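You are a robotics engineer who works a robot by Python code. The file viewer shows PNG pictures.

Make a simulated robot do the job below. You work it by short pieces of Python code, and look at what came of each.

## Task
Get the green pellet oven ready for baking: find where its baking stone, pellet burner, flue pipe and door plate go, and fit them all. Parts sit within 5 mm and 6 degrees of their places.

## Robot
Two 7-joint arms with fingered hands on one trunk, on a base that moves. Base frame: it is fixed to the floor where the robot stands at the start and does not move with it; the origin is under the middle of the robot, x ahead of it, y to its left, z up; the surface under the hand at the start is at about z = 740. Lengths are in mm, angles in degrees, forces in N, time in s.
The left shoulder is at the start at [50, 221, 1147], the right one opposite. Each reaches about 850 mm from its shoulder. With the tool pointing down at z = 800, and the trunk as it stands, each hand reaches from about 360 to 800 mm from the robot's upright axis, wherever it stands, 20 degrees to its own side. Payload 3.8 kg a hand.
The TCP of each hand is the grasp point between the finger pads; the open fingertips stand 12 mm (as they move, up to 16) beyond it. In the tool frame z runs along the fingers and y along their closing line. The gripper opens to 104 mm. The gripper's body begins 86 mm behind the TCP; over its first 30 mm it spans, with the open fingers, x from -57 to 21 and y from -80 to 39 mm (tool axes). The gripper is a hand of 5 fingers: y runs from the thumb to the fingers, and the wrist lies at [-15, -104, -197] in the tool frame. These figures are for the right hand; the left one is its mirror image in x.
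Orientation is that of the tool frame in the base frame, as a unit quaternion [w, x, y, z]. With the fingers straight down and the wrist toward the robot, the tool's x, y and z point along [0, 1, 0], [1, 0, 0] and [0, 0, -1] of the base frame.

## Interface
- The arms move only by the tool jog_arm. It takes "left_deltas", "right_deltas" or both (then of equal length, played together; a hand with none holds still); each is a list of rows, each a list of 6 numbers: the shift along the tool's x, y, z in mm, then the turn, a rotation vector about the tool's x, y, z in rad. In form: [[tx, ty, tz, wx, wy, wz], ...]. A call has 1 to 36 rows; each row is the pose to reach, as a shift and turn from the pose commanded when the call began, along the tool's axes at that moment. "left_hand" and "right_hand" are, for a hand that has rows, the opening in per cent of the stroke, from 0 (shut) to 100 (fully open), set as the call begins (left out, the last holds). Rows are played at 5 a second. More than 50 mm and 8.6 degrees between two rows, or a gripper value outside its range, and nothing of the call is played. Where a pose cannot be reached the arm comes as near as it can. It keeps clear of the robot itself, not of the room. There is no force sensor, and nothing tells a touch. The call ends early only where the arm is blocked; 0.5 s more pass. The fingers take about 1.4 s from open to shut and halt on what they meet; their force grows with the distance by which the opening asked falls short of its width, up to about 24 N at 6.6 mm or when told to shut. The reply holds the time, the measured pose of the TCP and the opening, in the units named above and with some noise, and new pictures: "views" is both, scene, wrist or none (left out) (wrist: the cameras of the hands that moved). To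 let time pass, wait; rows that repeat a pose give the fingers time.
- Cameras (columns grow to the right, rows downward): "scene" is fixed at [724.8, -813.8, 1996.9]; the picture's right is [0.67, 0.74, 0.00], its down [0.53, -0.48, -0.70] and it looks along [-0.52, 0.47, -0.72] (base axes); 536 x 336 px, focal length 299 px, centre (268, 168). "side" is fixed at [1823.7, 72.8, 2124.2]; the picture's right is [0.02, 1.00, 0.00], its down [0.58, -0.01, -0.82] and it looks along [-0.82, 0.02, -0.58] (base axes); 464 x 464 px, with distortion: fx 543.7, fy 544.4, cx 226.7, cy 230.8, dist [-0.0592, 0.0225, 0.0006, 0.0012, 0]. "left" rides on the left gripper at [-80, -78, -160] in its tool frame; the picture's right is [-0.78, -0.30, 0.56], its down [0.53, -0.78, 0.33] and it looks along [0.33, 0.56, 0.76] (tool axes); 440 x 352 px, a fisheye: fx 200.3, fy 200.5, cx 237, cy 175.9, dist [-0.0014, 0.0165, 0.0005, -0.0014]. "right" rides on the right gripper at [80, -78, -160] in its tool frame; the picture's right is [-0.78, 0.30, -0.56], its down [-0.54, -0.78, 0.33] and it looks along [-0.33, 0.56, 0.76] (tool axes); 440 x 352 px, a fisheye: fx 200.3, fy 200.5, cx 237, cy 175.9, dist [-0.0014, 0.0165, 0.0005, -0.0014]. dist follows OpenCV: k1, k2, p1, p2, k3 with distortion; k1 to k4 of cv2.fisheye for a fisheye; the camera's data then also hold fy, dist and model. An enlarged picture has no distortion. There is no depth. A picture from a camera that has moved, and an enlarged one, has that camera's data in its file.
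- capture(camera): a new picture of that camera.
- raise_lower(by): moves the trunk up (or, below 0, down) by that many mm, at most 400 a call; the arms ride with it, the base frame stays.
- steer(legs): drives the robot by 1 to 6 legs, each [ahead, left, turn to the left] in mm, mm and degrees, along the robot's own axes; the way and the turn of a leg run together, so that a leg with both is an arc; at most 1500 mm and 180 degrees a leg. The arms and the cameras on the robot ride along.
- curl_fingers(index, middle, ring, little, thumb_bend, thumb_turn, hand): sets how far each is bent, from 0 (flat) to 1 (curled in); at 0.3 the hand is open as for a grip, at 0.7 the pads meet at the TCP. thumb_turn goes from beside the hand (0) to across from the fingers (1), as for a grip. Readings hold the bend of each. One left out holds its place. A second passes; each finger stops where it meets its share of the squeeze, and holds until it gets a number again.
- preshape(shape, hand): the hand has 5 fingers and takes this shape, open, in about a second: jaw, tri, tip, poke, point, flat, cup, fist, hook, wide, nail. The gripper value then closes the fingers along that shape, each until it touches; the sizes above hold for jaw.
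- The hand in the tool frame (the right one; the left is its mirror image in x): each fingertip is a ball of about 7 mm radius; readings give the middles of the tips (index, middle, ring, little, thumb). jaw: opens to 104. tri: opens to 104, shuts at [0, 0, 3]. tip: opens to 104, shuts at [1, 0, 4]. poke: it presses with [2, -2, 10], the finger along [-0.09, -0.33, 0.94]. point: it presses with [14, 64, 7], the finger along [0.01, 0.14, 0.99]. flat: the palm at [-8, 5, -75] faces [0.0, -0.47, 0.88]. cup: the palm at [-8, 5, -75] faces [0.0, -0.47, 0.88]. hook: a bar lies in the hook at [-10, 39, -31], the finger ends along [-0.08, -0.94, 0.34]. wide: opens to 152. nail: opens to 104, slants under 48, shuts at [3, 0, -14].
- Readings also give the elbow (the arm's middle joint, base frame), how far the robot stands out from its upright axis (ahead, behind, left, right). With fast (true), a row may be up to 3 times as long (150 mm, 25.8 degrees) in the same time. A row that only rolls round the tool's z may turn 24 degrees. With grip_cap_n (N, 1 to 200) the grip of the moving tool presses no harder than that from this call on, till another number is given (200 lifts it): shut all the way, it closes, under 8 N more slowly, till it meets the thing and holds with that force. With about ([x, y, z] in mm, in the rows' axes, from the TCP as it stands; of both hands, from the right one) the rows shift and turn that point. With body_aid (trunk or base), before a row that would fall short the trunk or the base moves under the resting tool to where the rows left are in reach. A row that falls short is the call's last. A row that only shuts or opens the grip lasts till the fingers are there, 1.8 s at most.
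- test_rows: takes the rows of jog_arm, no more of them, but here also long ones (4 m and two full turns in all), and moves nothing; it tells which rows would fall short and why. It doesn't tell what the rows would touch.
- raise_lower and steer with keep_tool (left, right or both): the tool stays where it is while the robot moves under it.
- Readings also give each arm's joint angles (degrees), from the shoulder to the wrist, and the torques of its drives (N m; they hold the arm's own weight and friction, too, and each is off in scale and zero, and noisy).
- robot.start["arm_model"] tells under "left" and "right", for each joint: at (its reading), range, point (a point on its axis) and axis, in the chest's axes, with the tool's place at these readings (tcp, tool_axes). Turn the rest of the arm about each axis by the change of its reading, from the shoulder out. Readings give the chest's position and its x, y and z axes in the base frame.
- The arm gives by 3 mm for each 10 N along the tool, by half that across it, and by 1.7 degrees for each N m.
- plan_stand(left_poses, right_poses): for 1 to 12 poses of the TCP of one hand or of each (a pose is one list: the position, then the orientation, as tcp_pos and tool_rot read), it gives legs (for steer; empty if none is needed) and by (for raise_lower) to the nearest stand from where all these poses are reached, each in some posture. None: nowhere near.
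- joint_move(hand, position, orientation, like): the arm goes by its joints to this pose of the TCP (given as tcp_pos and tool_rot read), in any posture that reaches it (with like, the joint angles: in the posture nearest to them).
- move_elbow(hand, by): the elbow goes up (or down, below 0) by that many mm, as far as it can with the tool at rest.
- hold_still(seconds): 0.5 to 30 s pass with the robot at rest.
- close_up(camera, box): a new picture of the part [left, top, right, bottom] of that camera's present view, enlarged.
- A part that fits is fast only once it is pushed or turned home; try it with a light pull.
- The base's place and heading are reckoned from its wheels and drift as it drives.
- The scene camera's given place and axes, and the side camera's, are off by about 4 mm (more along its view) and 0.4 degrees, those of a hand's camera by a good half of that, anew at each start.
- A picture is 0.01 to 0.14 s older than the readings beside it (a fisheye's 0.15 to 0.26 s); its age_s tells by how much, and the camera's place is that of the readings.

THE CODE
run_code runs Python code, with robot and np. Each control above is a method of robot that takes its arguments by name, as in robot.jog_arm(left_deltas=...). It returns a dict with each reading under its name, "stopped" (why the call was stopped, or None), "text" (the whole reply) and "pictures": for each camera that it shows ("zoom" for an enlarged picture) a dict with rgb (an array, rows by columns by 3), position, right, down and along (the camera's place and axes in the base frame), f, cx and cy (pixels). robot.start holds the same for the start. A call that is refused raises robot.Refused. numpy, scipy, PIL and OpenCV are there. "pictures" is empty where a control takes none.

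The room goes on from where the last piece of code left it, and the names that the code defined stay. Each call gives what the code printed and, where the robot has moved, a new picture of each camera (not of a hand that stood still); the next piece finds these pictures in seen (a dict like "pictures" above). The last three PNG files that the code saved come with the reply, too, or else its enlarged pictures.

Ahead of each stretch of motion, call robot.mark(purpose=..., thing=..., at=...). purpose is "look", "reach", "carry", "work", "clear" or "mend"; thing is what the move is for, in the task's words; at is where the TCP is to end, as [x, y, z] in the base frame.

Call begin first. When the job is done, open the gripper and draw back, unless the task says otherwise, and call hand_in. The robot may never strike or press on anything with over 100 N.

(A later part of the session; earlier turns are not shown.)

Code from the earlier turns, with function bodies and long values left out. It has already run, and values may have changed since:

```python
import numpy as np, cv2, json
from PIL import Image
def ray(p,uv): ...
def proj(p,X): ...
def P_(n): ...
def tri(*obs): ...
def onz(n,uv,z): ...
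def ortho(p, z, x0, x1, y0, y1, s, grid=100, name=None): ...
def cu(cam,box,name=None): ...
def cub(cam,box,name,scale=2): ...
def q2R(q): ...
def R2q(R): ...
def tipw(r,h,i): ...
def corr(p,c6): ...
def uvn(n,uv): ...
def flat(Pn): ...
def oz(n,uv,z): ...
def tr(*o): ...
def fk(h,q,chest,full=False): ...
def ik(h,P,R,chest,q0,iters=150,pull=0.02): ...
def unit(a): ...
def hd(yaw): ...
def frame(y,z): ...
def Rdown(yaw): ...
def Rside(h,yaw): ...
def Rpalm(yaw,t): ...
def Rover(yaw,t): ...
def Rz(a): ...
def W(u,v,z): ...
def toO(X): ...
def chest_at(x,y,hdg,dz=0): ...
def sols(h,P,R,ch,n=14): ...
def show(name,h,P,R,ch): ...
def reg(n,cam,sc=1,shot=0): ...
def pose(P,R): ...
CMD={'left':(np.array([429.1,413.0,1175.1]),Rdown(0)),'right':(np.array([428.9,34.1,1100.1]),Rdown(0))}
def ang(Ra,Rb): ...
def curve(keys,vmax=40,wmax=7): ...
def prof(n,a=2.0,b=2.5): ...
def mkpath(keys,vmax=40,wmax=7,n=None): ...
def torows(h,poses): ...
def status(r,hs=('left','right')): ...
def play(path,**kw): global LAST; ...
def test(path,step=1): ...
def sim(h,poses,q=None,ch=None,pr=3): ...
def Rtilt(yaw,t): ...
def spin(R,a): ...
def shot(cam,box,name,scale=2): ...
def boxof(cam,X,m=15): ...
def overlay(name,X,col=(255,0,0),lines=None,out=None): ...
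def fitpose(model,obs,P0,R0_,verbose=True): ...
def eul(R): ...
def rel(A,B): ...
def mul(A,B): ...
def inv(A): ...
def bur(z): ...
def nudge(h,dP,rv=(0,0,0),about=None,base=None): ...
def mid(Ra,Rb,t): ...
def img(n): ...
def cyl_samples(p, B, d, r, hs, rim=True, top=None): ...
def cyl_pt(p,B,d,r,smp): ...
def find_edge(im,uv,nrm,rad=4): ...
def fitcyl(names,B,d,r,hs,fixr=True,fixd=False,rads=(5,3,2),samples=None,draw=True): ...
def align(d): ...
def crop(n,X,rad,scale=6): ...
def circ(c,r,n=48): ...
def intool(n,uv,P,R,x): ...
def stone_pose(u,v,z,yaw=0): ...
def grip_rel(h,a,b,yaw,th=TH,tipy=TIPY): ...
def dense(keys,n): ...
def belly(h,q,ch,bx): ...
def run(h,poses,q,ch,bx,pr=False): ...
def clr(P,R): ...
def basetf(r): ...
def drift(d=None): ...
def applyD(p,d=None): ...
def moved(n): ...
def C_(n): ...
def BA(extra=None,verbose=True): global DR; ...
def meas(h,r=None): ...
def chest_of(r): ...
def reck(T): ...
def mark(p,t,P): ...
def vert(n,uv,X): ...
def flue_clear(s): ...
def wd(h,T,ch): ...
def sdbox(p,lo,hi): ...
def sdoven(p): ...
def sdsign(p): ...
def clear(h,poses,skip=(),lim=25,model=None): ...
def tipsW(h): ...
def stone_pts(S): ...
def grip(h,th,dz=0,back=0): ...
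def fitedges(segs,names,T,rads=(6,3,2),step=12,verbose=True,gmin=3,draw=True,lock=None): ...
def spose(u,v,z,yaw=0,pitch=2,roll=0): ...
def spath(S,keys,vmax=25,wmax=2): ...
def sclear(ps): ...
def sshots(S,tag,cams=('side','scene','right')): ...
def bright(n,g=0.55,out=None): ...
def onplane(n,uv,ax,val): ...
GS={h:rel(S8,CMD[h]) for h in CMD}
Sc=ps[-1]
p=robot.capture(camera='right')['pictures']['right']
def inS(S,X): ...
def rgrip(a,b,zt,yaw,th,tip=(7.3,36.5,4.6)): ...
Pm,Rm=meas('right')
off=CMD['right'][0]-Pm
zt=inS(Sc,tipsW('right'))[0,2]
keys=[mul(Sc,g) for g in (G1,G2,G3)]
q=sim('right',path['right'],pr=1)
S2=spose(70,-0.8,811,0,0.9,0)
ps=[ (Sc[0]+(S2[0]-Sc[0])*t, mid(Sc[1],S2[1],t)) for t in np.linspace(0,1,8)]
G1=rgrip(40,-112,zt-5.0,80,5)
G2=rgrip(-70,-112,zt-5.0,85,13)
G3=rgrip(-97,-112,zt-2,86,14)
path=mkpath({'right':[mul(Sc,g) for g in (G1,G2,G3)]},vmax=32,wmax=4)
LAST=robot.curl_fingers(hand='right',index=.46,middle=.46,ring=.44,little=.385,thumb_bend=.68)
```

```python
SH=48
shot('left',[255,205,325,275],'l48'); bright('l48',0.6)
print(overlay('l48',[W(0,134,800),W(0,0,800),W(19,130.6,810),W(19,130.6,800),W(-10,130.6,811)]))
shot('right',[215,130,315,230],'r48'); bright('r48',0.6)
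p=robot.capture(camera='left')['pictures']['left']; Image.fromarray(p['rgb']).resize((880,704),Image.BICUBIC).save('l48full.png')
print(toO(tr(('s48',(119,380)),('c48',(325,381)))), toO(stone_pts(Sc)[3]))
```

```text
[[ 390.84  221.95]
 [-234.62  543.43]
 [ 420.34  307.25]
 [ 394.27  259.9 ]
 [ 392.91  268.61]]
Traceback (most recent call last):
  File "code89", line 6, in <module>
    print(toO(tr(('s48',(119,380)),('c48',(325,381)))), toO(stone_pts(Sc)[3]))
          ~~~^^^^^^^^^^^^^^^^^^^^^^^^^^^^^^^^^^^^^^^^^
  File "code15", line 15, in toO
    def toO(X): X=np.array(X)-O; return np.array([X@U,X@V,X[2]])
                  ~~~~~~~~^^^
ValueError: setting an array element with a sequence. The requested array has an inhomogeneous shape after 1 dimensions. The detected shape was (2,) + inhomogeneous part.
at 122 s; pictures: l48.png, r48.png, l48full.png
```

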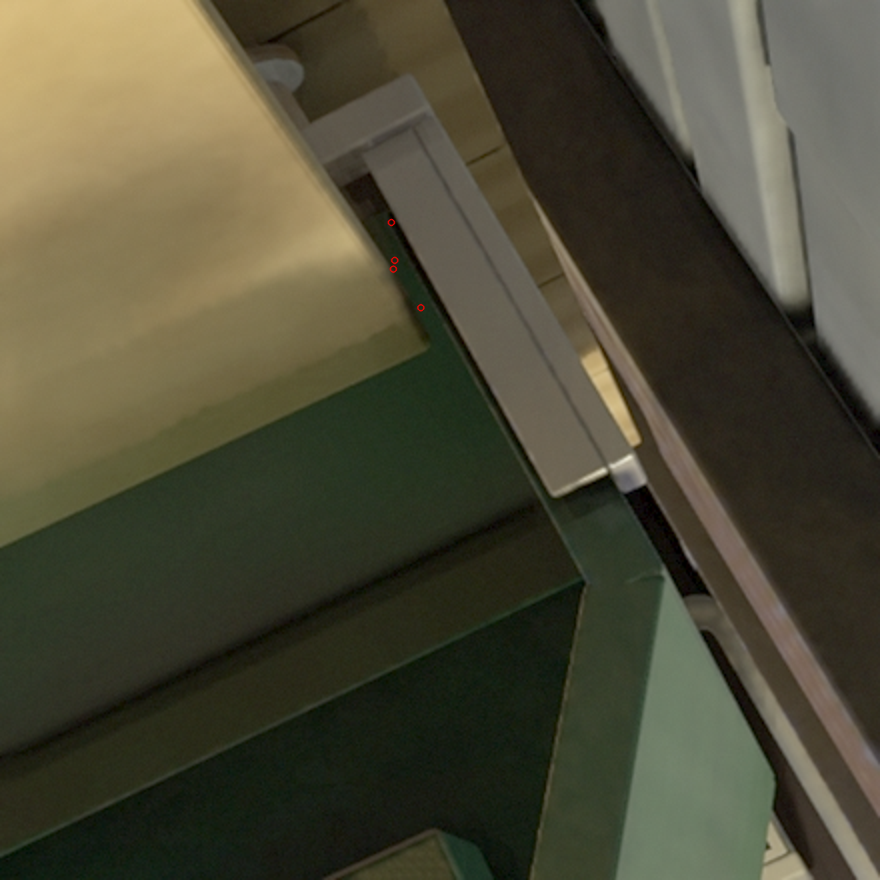

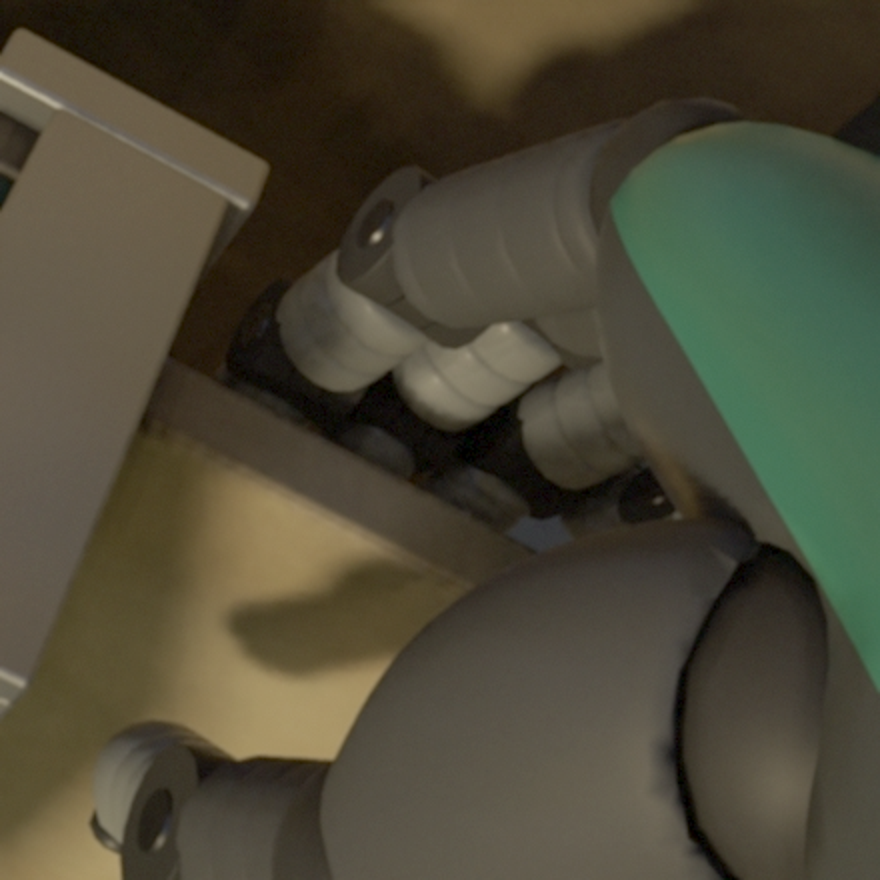

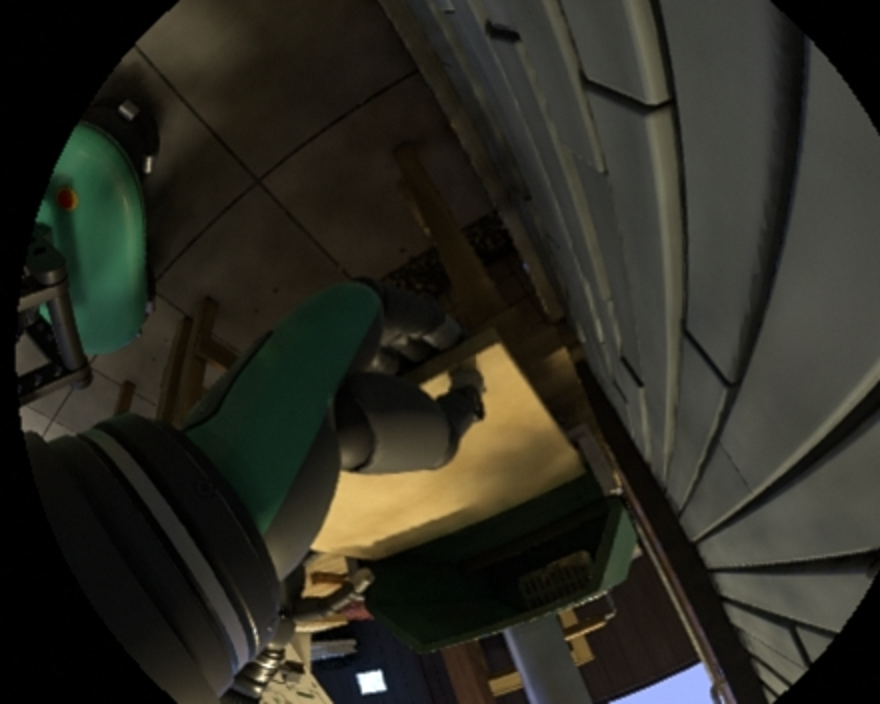

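```python
print(toO(tr(('s48',(119,380)),('c48',(325,381)))[0]), toO(stone_pts(Sc)[3]))
shot('left',[215,145,285,215],'l48b'); bright('l48b',0.7); print(overlay('l48b',stone_pts(Sc)))
print(onplane('l48',(430,345),0,19.5))
```

```text
[-227.31 -133.76  810.72] [-229.91 -132.2   817.78]
[[  437.06   333.85]
 [  984.64  1104.85]
 [ -395.34  1804.86]
 [-2083.78  1783.99]]
[ 19.5  128.79 816.71]
at 122 s; pictures: l48b.png
```

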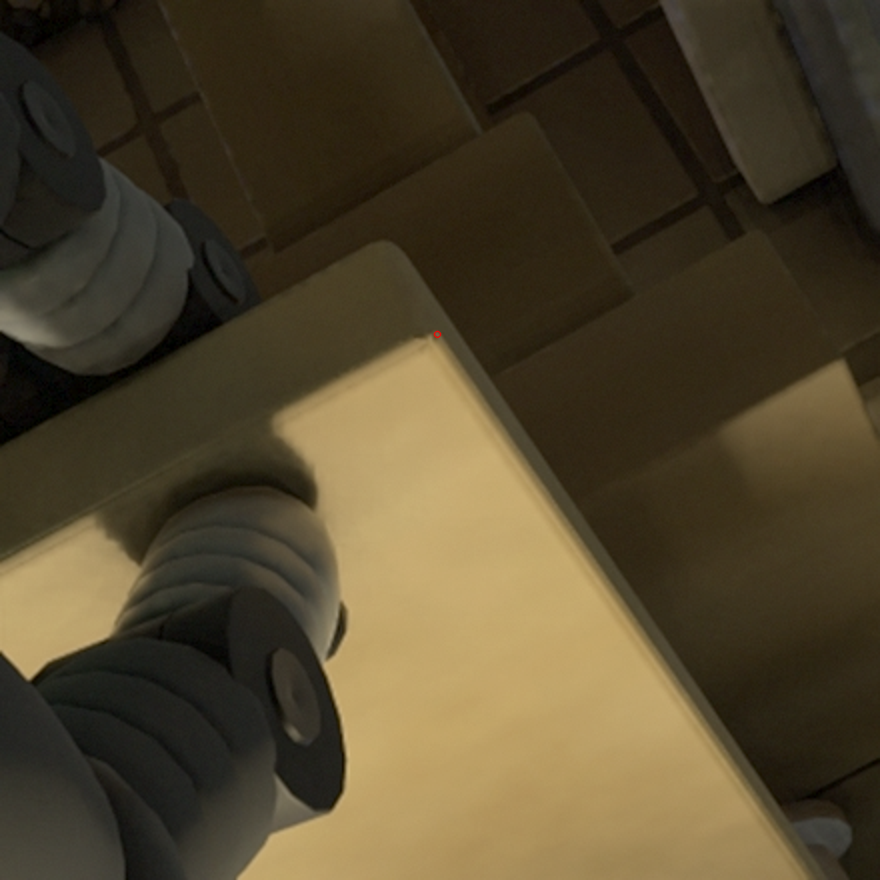

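```python
Sn=spose(-104.5,-1.3,813.7,0,0.25,1.55)
print(np.array([toO(p) for p in stone_pts(Sn)]))
for h in ('left','right'): print(h,inS(Sn,tipsW(h)))
tp=(6,37.7,4.5)
G1=rgrip(40,-112,-21.5,80,6,tp); G2=rgrip(-70,-112,-21.5,85,14,tp); G3=rgrip(-97,-112,-19.0,86,15,tp)
path=mkpath({'right':[mul(Sn,g) for g in (G1,G2,G3)]},vmax=30,wmax=4)
for P,R in path['right']: print(inS(Sn,[P+R@np.array(t) for t in LAST['right_fingertips']]).round(1).tolist())
test(path)
mark('reach','baking stone',path['right'][-1][0])
r=play(path)
for h in ('left','right'): print(h,inS(Sn,tipsW(h)))
shot('side',[290,215,375,300],'s49'); shot('scene',[340,112,415,185],'c49')
for n in ('s49','c49'): overlay(n,stone_pts(Sn))
shot('right',[215,130,315,230],'r49'); bright('r49',0.6); overlay('r49',stone_pts(Sn))
```

```text
[[-228.98  130.05  817.8 ]
 [  20.01  130.05  816.71]
 [  19.98 -132.65  809.6 ]
 [-229.01 -132.65  810.69]]
left [[-103.37  111.18  -17.74]
 [ -98.33   94.44  -17.8 ]
 [ -99.72   76.22  -18.94]
 [-113.34   57.85  -28.92]
 [-113.4   106.34    3.63]]
right [[  76.24 -113.27  -19.39]
 [  60.1  -109.9   -20.18]
 [  42.61 -110.3   -23.44]
 [  24.6  -122.08  -31.41]
 [  68.59 -109.97   29.34]]
[[68.8, -112.2, -20.9], [52.6, -109.0, -21.4], [35.0, -109.7, -24.5], [17.1, -121.7, -32.1], [61.8, -108.8, 27.9]]
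[[44.6, -112.0, -21.4], [28.3, -109.3, -21.7], [10.7, -110.4, -24.2], [-7.1, -123.1, -31.1], [38.8, -107.6, 27.5]]
[[15.1, -111.9, -21.7], [-1.2, -109.6, -21.7], [-18.8, -111.3, -24.0], [-36.4, -124.6, -30.2], [9.8, -106.0, 27.1]]
[[-14.0, -112.0, -21.7], [-30.4, -110.0, -21.8], [-47.9, -112.2, -23.8], [-65.3, -126.2, -29.4], [-19.2, -104.1, 26.8]]
[[-42.9, -112.0, -21.6], [-59.4, -110.5, -21.8], [-76.9, -113.1, -23.7], [-93.8, -127.8, -28.7], [-48.3, -102.4, 26.6]]
[[-71.9, -112.0, -21.5], [-88.3, -110.8, -21.6], [-105.7, -113.9, -23.5], [-122.4, -129.0, -28.0], [-77.3, -101.1, 26.4]]
[[-90.3, -112.0, -19.8], [-106.8, -111.0, -20.0], [-124.2, -114.3, -21.7], [-140.7, -129.7, -26.1], [-95.9, -100.6, 28.0]]
[[-97.2, -112.0, -19.0], [-113.7, -111.1, -19.1], [-131.1, -114.5, -20.9], [-147.5, -129.9, -25.2], [-102.8, -100.4, 28.7]]
every row is in reach
right fingertips at the last pose, as now bent (base frame): [[125.0, 431.0, 792.0], [108.0, 429.0, 792.0], [93.0, 423.0, 791.0], [78.0, 405.0, 786.0], [118.0, 441.0, 840.0]]
t 124.0 stopped None base [-43.7, -46.9, 47.4] chest [-18.4, -17.0, 1088.0]
right [124.15 432.4  830.5 ] err [-2.12 -0.39  0.65] 0.53 open 34.2 q [69.9, 8.8, -80.2, 106.6, -147.8, 73.1, 44.7] elbow [352.5, 34.8, 924.8]
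   bend [0.46, 0.46, 0.44, 0.38, 0.69, 1.0] tips [[5.7, 38.3, 4.1], [-10.7, 37.9, 4.3], [-27.8, 40.8, 0.3], [-43.1, 49.2, -14.6], [-0.6, -10.1, 3.5]] tq [12.51, -1.33, 10.09, 5.06, -0.23, -0.76, -0.24]
left [[-103.34  111.15  -17.85]
 [ -98.29   94.41  -17.89]
 [ -99.65   76.18  -19.01]
 [-113.24   57.79  -28.99]
 [-112.98  107.4     3.92]]
right [[ -99.41 -112.55  -18.82]
 [-115.73 -110.97  -18.54]
 [-133.13 -114.23  -20.38]
 [-149.67 -129.55  -24.71]
 [-104.93 -100.19   28.08]]
at 124 s; pictures: scene, right, side, s49.png, c49.png, r49.png
```

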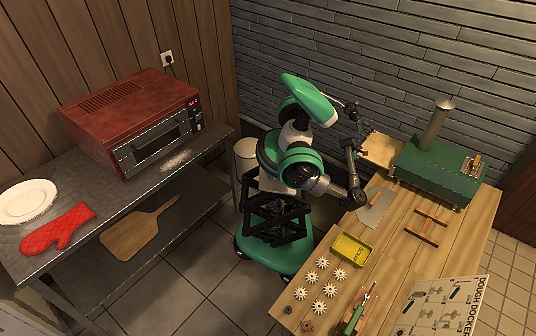

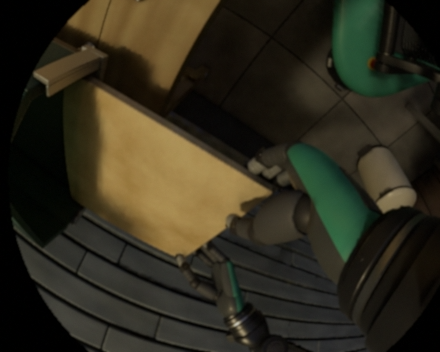

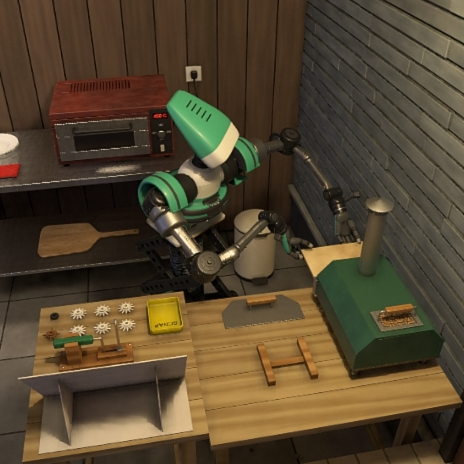

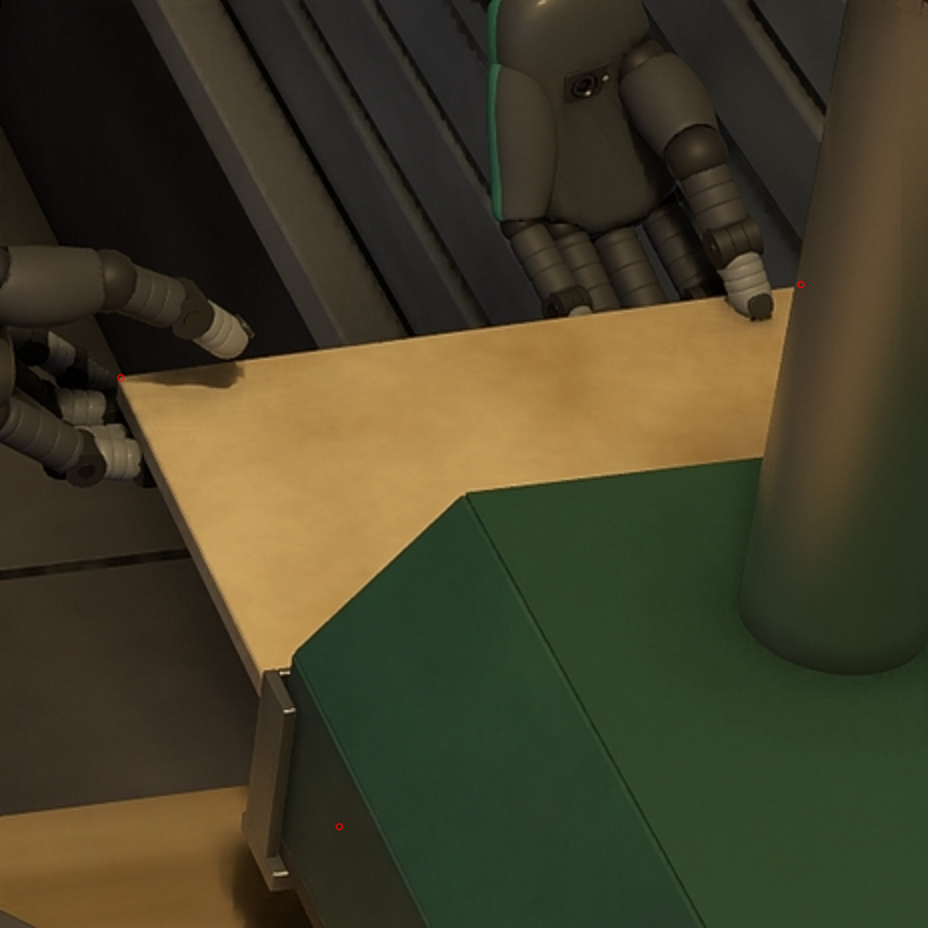

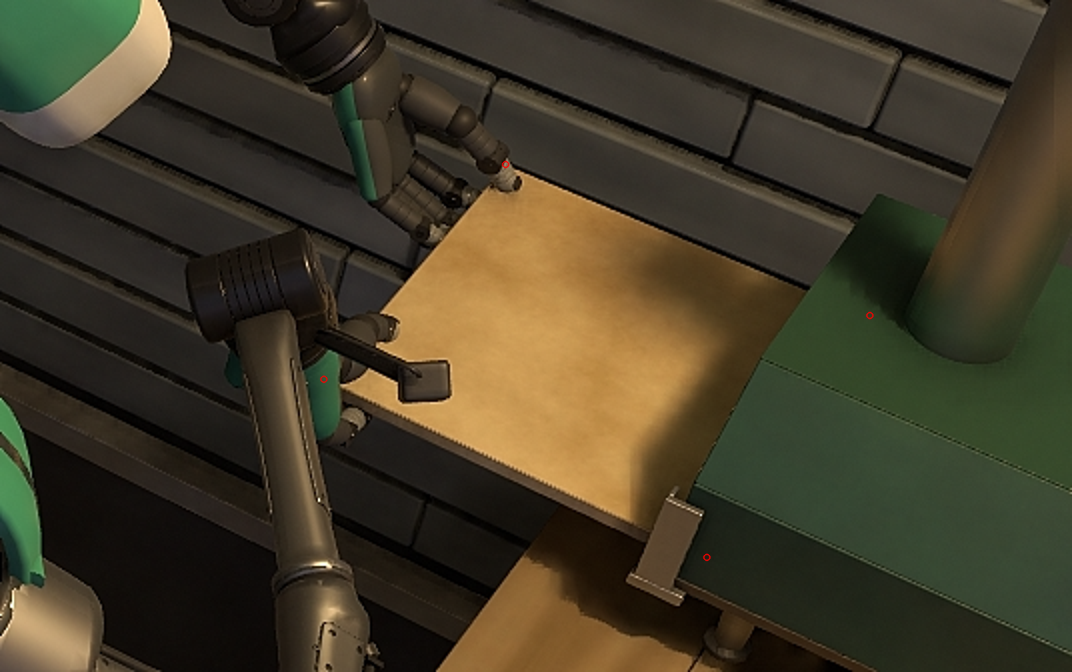

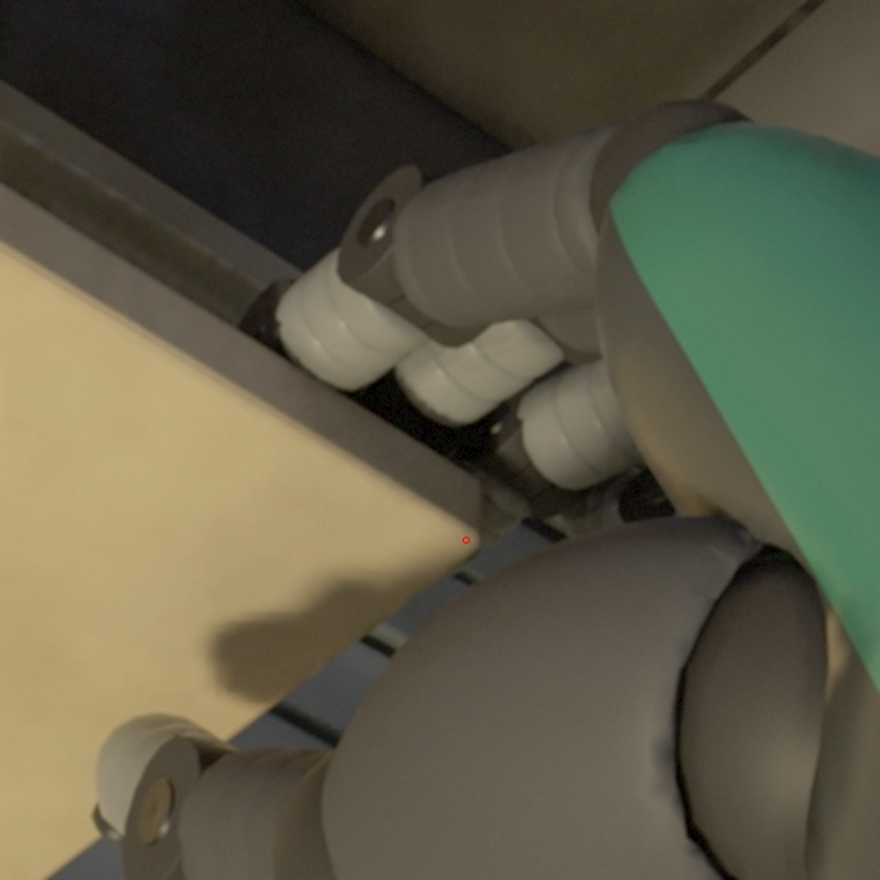

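```python
LAST=robot.curl_fingers(hand='right',index=.57,middle=.57,thumb_bend=.82); status(LAST)
for h in ('left','right'): print(h,inS(Sn,tipsW(h)))
shot('side',[290,215,375,300],'s50'); overlay('s50',stone_pts(Sn))
shot('left',[255,205,325,275],'l50'); bright('l50',0.6); overlay('l50',stone_pts(Sn))
shot('right',[50,40,150,140],'r50'); bright('r50',0.6); overlay('r50',stone_pts(Sn))
```

```text
t 125.2 stopped None base [-43.7, -46.9, 47.4] chest [-18.4, -17.2, 1088.0]
left [ 91.57 638.56 837.5 ] err [-0.71 -1.28 -0.01] 0.28 open 9.3 q [67.4, 88.3, -74.5, 107.9, -93.2, 22.0, -10.2] elbow [-350.0, 379.9, 1064.2]
   bend [0.46, 0.46, 0.47, 0.39, 0.82, 1.0] tips [[-5.7, 38.0, 5.8], [10.6, 37.2, 5.8], [28.2, 38.0, 0.8], [43.8, 48.5, -15.6], [-5.9, 16.8, -7.3]] tq [11.53, 6.47, 12.63, 2.09, 0.36, -2.77, 0.03]
right [124.25 432.1  830.4 ] err [-2.02 -0.69  0.55] 0.25 open 7.3 q [69.9, 8.8, -80.1, 106.5, -147.6, 73.2, 44.6] elbow [352.5, 34.8, 924.8]
   bend [0.52, 0.52, 0.44, 0.38, 0.82, 1.0] tips [[7.4, 29.7, 4.6], [-11.3, 28.8, 5.3], [-27.8, 40.8, 0.3], [-43.1, 49.2, -14.6], [3.8, 10.4, -4.3]] tq [13.48, -1.87, 11.36, 5.39, -0.62, -0.85, -0.12]
left [[-101.57  110.29  -17.48]
 [ -98.25   94.31  -17.31]
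 [ -99.67   76.09  -18.44]
 [-113.35   57.75  -28.39]
 [-112.83  107.33    4.55]]
right [[ -97.46 -110.34  -10.71]
 [-116.05 -108.1   -10.1 ]
 [-133.03 -114.87  -20.45]
 [-149.45 -130.31  -24.74]
 [-101.38 -113.63   10.23]]
at 125 s; pictures: scene, right, side, s50.png, l50.png, r50.png
```

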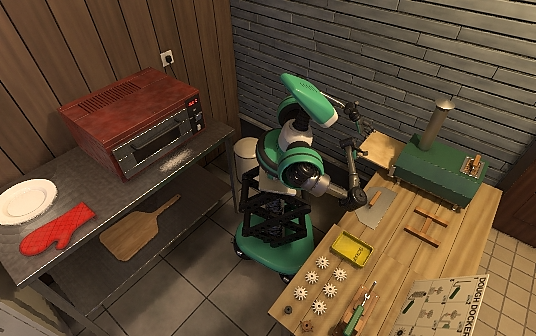

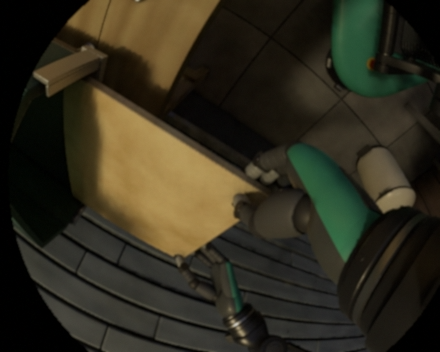

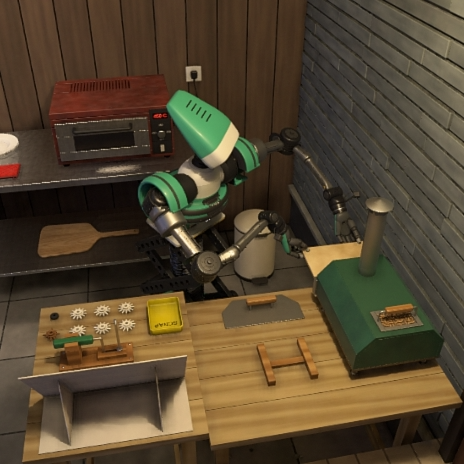

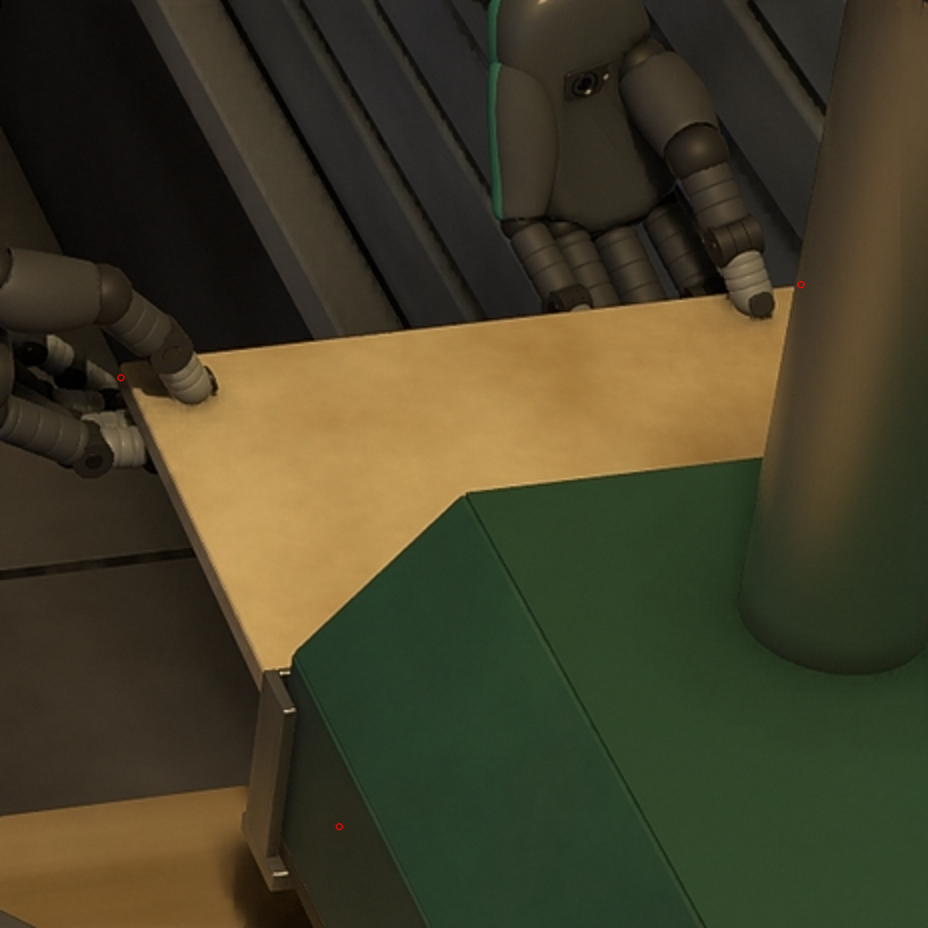

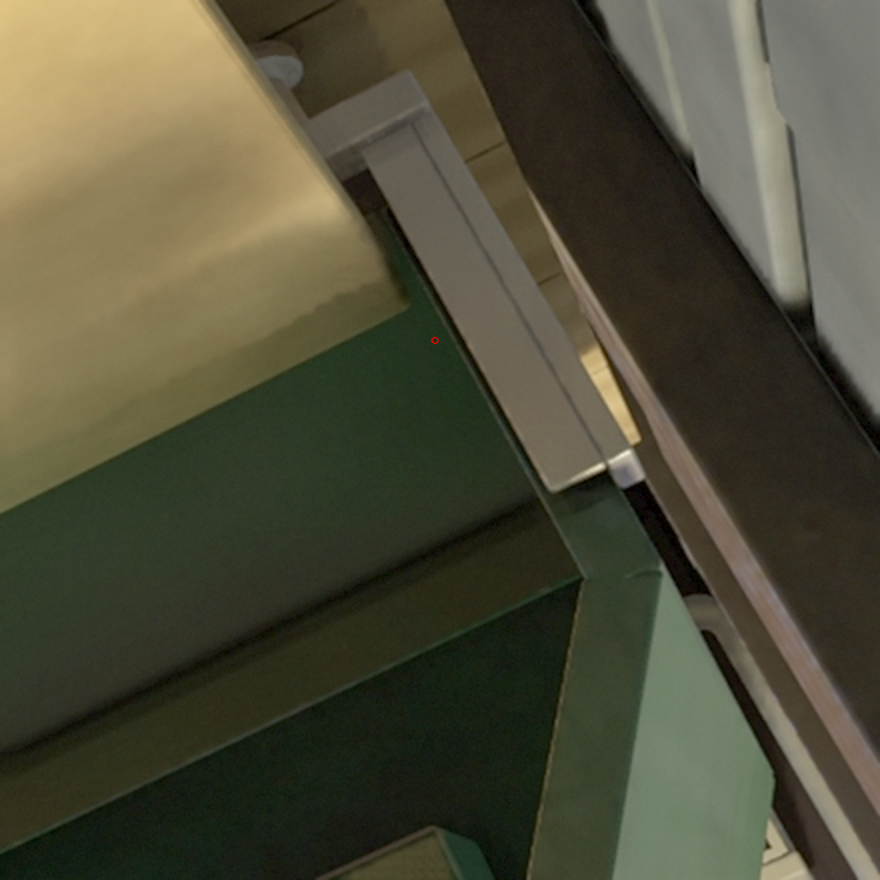

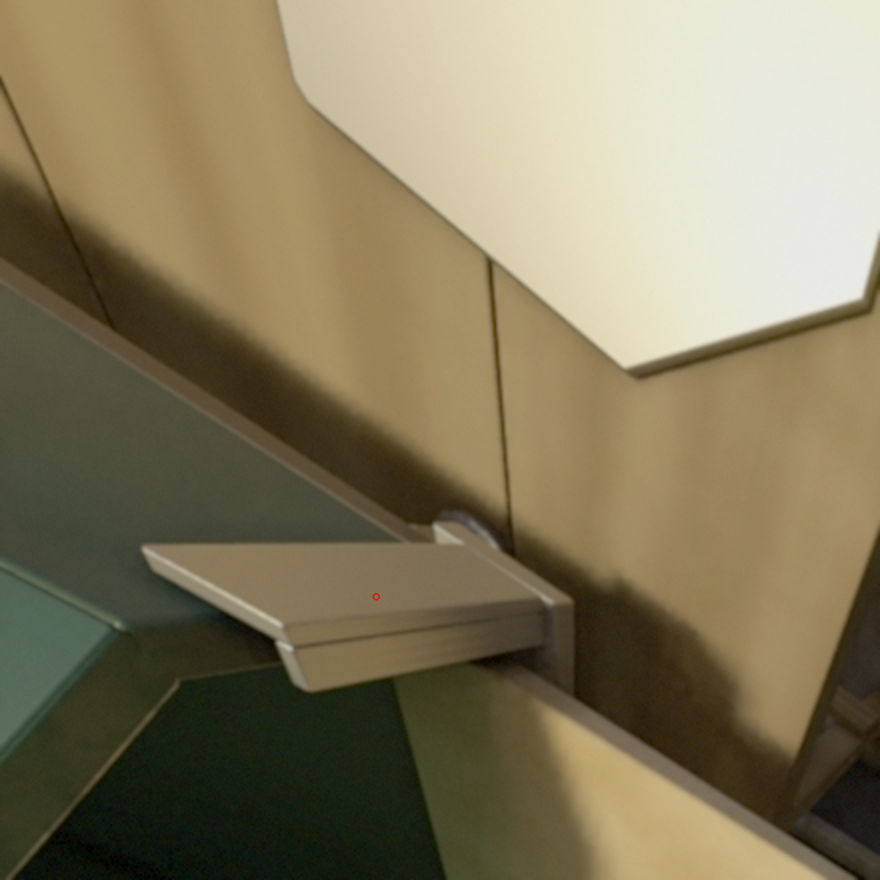

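```python
Sc=spose(-104.8,-1.8,813.2,-0.1,2.0,0.1)
GS={h:rel(Sc,CMD[h]) for h in ('left','right')}
def flo(u,v,pitch,yaw=0): return spose(u,v,809.3+124.5*np.sin(np.radians(pitch)),yaw,pitch,0)
ps,path=spath(Sc,[flo(-25,-0.8,1.2,0.05)],vmax=18)
print(len(ps)); test(path)
mark('carry','baking stone',mul(flo(68,-0.7,0.7),GS['left'])[0])
r=play(path); Sc=ps[-1]
for h in ('left','right'): print(h,inS(Sc,tipsW(h)))
shot('side',[290,215,375,300],'s51'); overlay('s51',stone_pts(Sc))
shot('left',boxof('left',stone_pts(Sc)[:2]+[W(0,150,860)],10),'l51'); bright('l51',0.6); overlay('l51',stone_pts(Sc)+[W(0,133.5,800),W(-10.5,136.5,854.5)])
shot('right',boxof('right',[W(0,-150,860),W(0,-150,780),W(-50,-130,800),W(60,-100,810)],10),'r51'); bright('r51',0.6); overlay('r51',stone_pts(Sc)+[W(-10.5,-138,854.5)])
```

```text
8
every row is in reach
left fingertips at the last pose, as now bent (base frame): [[161.0, 664.0, 798.0], [169.0, 649.0, 798.0], [170.0, 632.0, 796.0], [161.0, 611.0, 785.0], [151.0, 659.0, 819.0]]
right fingertips at the last pose, as now bent (base frame): [[205.0, 448.0, 798.0], [187.0, 446.0, 797.0], [172.0, 437.0, 788.0], [158.0, 419.0, 783.0], [202.0, 444.0, 819.0]]
t 127.9 stopped None base [-43.7, -46.9, 47.4] chest [-18.1, -16.8, 1087.2]
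left [170.02 652.02 835.  ] err [-0.27 -1.51  0.39] 0.24 open 9.4 q [75.1, 73.9, -78.4, 99.3, -105.8, 26.5, 2.3] elbow [-293.4, 413.4, 1032.9]
   bend [0.45, 0.46, 0.47, 0.39, 0.83, 1.0] tips [[-6.6, 38.9, 5.7], [12.1, 37.9, 5.4], [28.2, 38.0, 0.8], [43.8, 48.5, -15.6], [-7.0, 18.0, -7.8]] tq [15.95, 3.89, 13.94, 2.74, 0.07, -2.93, 0.05]
right [203.42 447.85 827.4 ] err [-1.51  1.27  0.09] 0.41 open 7.2 q [71.5, 16.5, -76.4, 103.3, -140.8, 66.8, 35.1] elbow [378.0, 8.3, 930.8]
   bend [0.51, 0.51, 0.44, 0.38, 0.82, 1.0] tips [[7.0, 30.7, 4.6], [-10.9, 31.3, 5.0], [-27.8, 40.8, 0.3], [-43.1, 49.2, -14.6], [3.0, 10.8, -3.7]] tq [14.16, -0.78, 10.67, 4.91, -0.4, -1.01, -0.13]
left [[-101.09  111.75  -17.67]
 [ -97.42   93.38  -17.8 ]
 [ -98.54   76.7   -18.71]
 [-111.78   58.54  -29.55]
 [-113.38  108.2     3.67]]
right [[ -96.19 -108.08  -17.39]
 [-114.   -106.49  -18.58]
 [-131.12 -112.01  -27.21]
 [-147.47 -127.28  -32.33]
 [-101.05 -111.15    3.77]]
at 128 s; pictures: scene, right, left, side, s51.png, l51.png, r51.png
```

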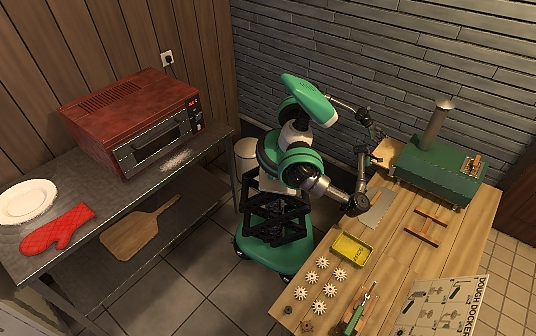

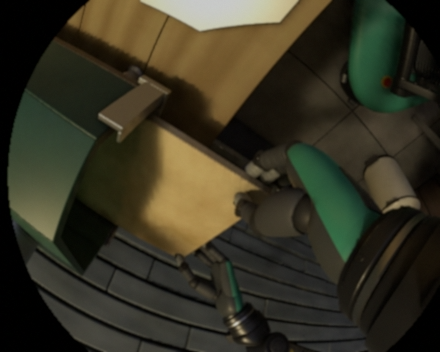

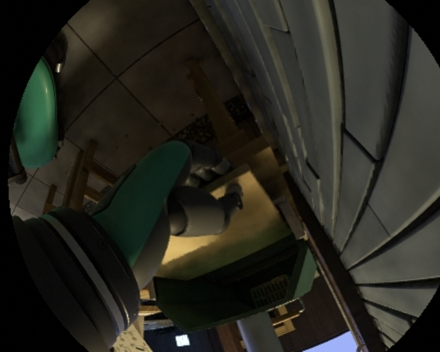

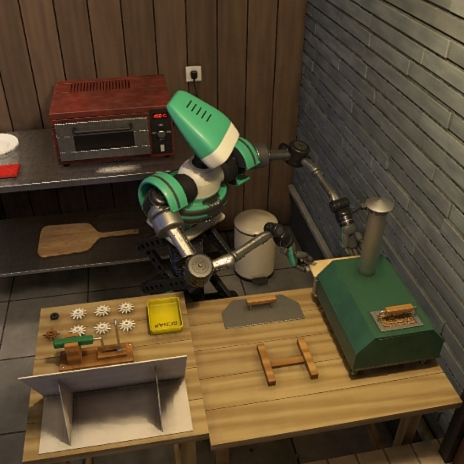

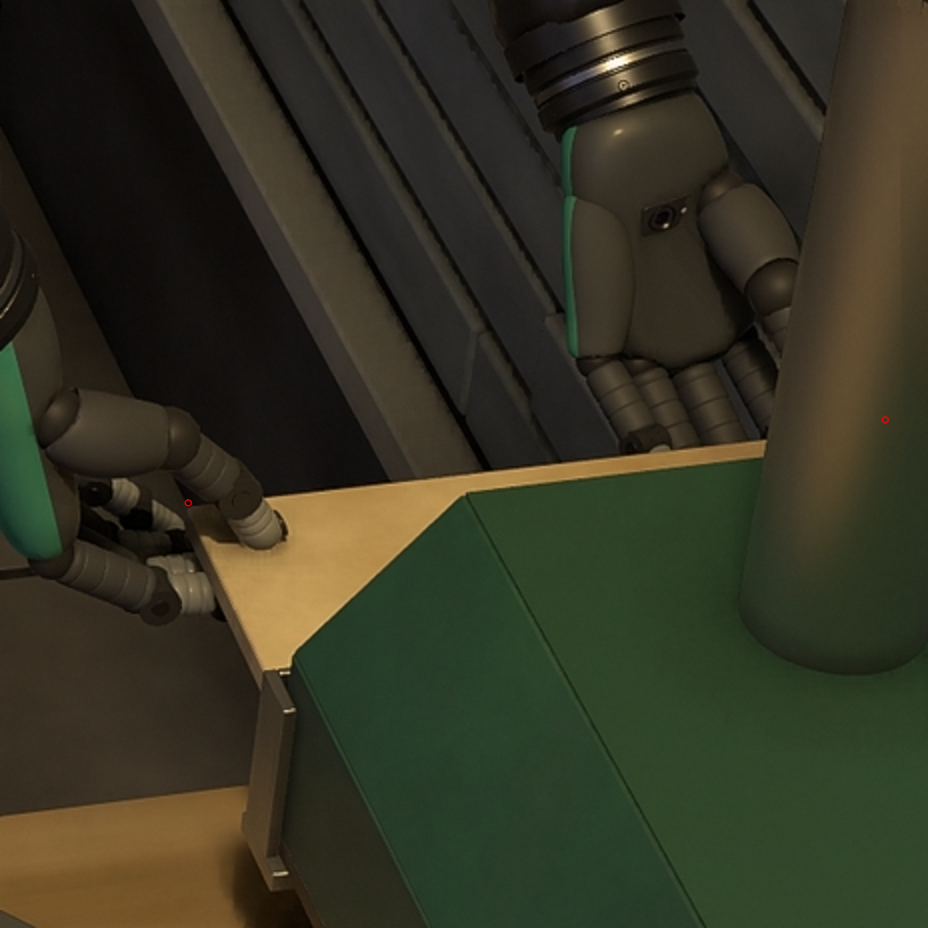

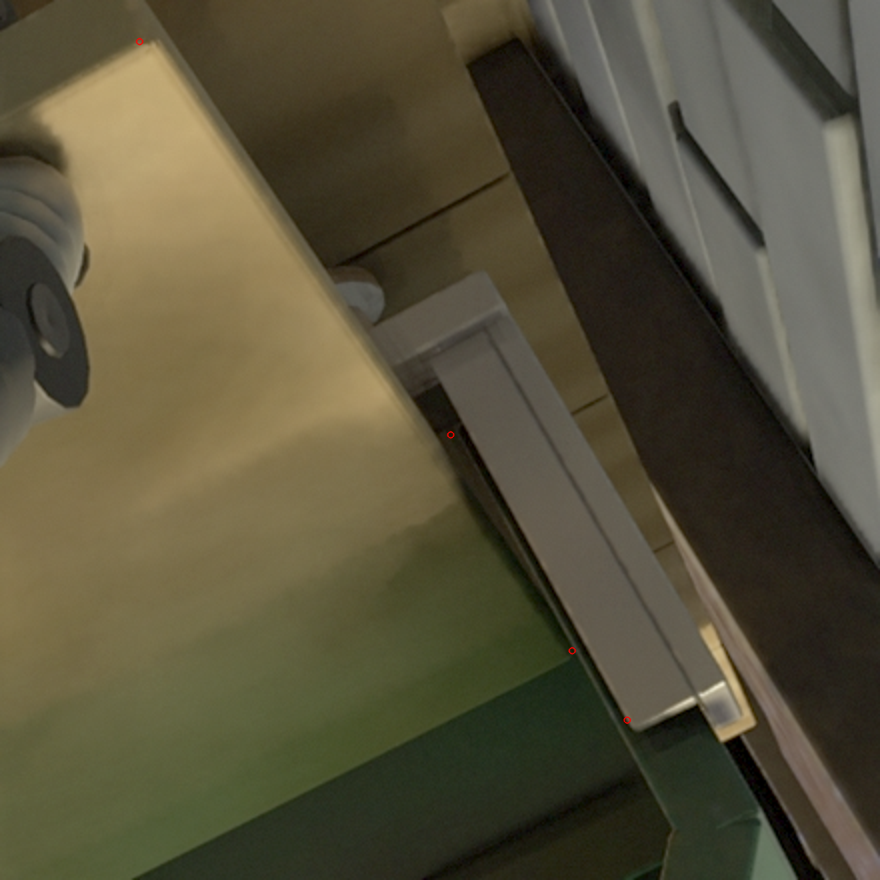

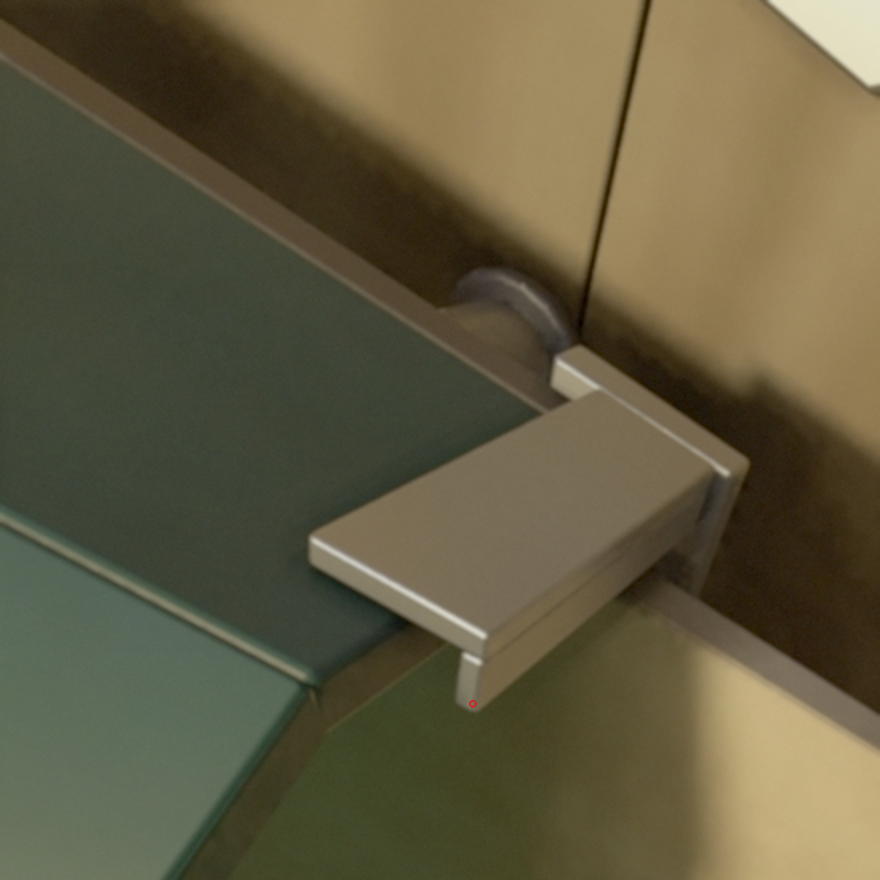

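```python
ps,path=spath(Sc,[flo(68,-0.8,0.6,0.05)],vmax=20)
print(len(ps)); test(path); clear('left',path['left']); clear('right',path['right'])
r=play(path); Sc=ps[-1]; SH=52
for h in ('left','right'): print(h,inS(Sc,tipsW(h)), [toO(t).round(0).tolist() for t in tipsW(h)])
shot('scene',[340,112,415,185],'c52'); overlay('c52',stone_pts(Sc))
shot('left',boxof('left',stone_pts(Sc)[:2]+[W(0,150,860),W(260,0,800)],10),'l52'); bright('l52',0.6); overlay('l52',stone_pts(Sc)+[W(0,133.5,800),W(-10.5,136.5,854.5)])
shot('right',boxof('right',[W(0,-150,860),W(0,-150,780),W(-50,-130,800),W(30,-100,810)],10),'r52'); bright('r52',0.6); overlay('r52',stone_pts(Sc)+[W(-10.5,-138,854.5)])
```

```text
8
every row is in reach
left fingertips at the last pose, as now bent (base frame): [[253.0, 681.0, 794.0], [261.0, 665.0, 794.0], [262.0, 648.0, 793.0], [253.0, 627.0, 782.0], [242.0, 676.0, 816.0]]
right fingertips at the last pose, as now bent (base frame): [[296.0, 464.0, 794.0], [279.0, 462.0, 794.0], [264.0, 453.0, 785.0], [249.0, 435.0, 781.0], [292.0, 460.0, 816.0]]
left {'oven': (23.4, 'tip', 7), 'sill': (6.4, 'tip', 7)}
right {'sill': (21.0, 'tip', 7), 'guide': (22.2, 'thumb', 7)}
t 129.9 stopped None base [-43.7, -46.9, 47.4] chest [-17.9, -17.1, 1087.9]
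left [260.69 667.25 833.6 ] err [-1.12 -1.44  1.37] 0.42 open 9.4 q [77.8, 56.5, -77.0, 84.4, -109.5, 30.5, 4.1] elbow [-210.2, 437.2, 1006.8]
   bend [0.45, 0.46, 0.46, 0.39, 0.83, 1.0] tips [[-6.6, 38.9, 5.7], [12.1, 37.9, 5.4], [28.2, 38.0, 0.8], [43.8, 48.5, -15.6], [-7.1, 18.4, -8.7]] tq [18.18, 3.41, 12.98, 2.89, -0.05, -2.84, 0.12]
right [294.37 461.07 825.8 ] err [-2.16 -0.67  0.86] 0.35 open 7.3 q [74.1, 22.8, -73.7, 95.4, -130.7, 59.2, 22.2] elbow [403.4, -13.4, 952.6]
   bend [0.51, 0.51, 0.44, 0.38, 0.82, 1.0] tips [[7.0, 30.7, 4.6], [-10.9, 31.3, 5.0], [-27.8, 40.8, 0.3], [-43.1, 49.2, -14.6], [3.0, 12.3, -5.2]] tq [16.24, 0.44, 11.65, 3.8, -0.46, -1.03, -0.05]
left [[-101.99  111.8   -16.74]
 [ -98.39   93.42  -16.8 ]
 [ -99.58   76.74  -17.65]
 [-112.92   58.6   -28.39]
 [-115.15  108.31    4.29]] [[-34.0, 111.0, 795.0], [-31.0, 93.0, 795.0], [-32.0, 76.0, 794.0], [-45.0, 58.0, 783.0], [-47.0, 107.0, 816.0]]
right [[ -97.3  -109.8   -16.65]
 [-115.11 -108.27  -17.76]
 [-132.26 -113.83  -26.31]
 [-148.58 -129.15  -31.39]
 [-102.14 -114.73    3.42]] [[-29.0, -111.0, 795.0], [-47.0, -109.0, 794.0], [-64.0, -115.0, 786.0], [-81.0, -130.0, 781.0], [-34.0, -116.0, 815.0]]
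at 130 s; pictures: scene, right, left, side, c52.png, l52.png, r52.png
```

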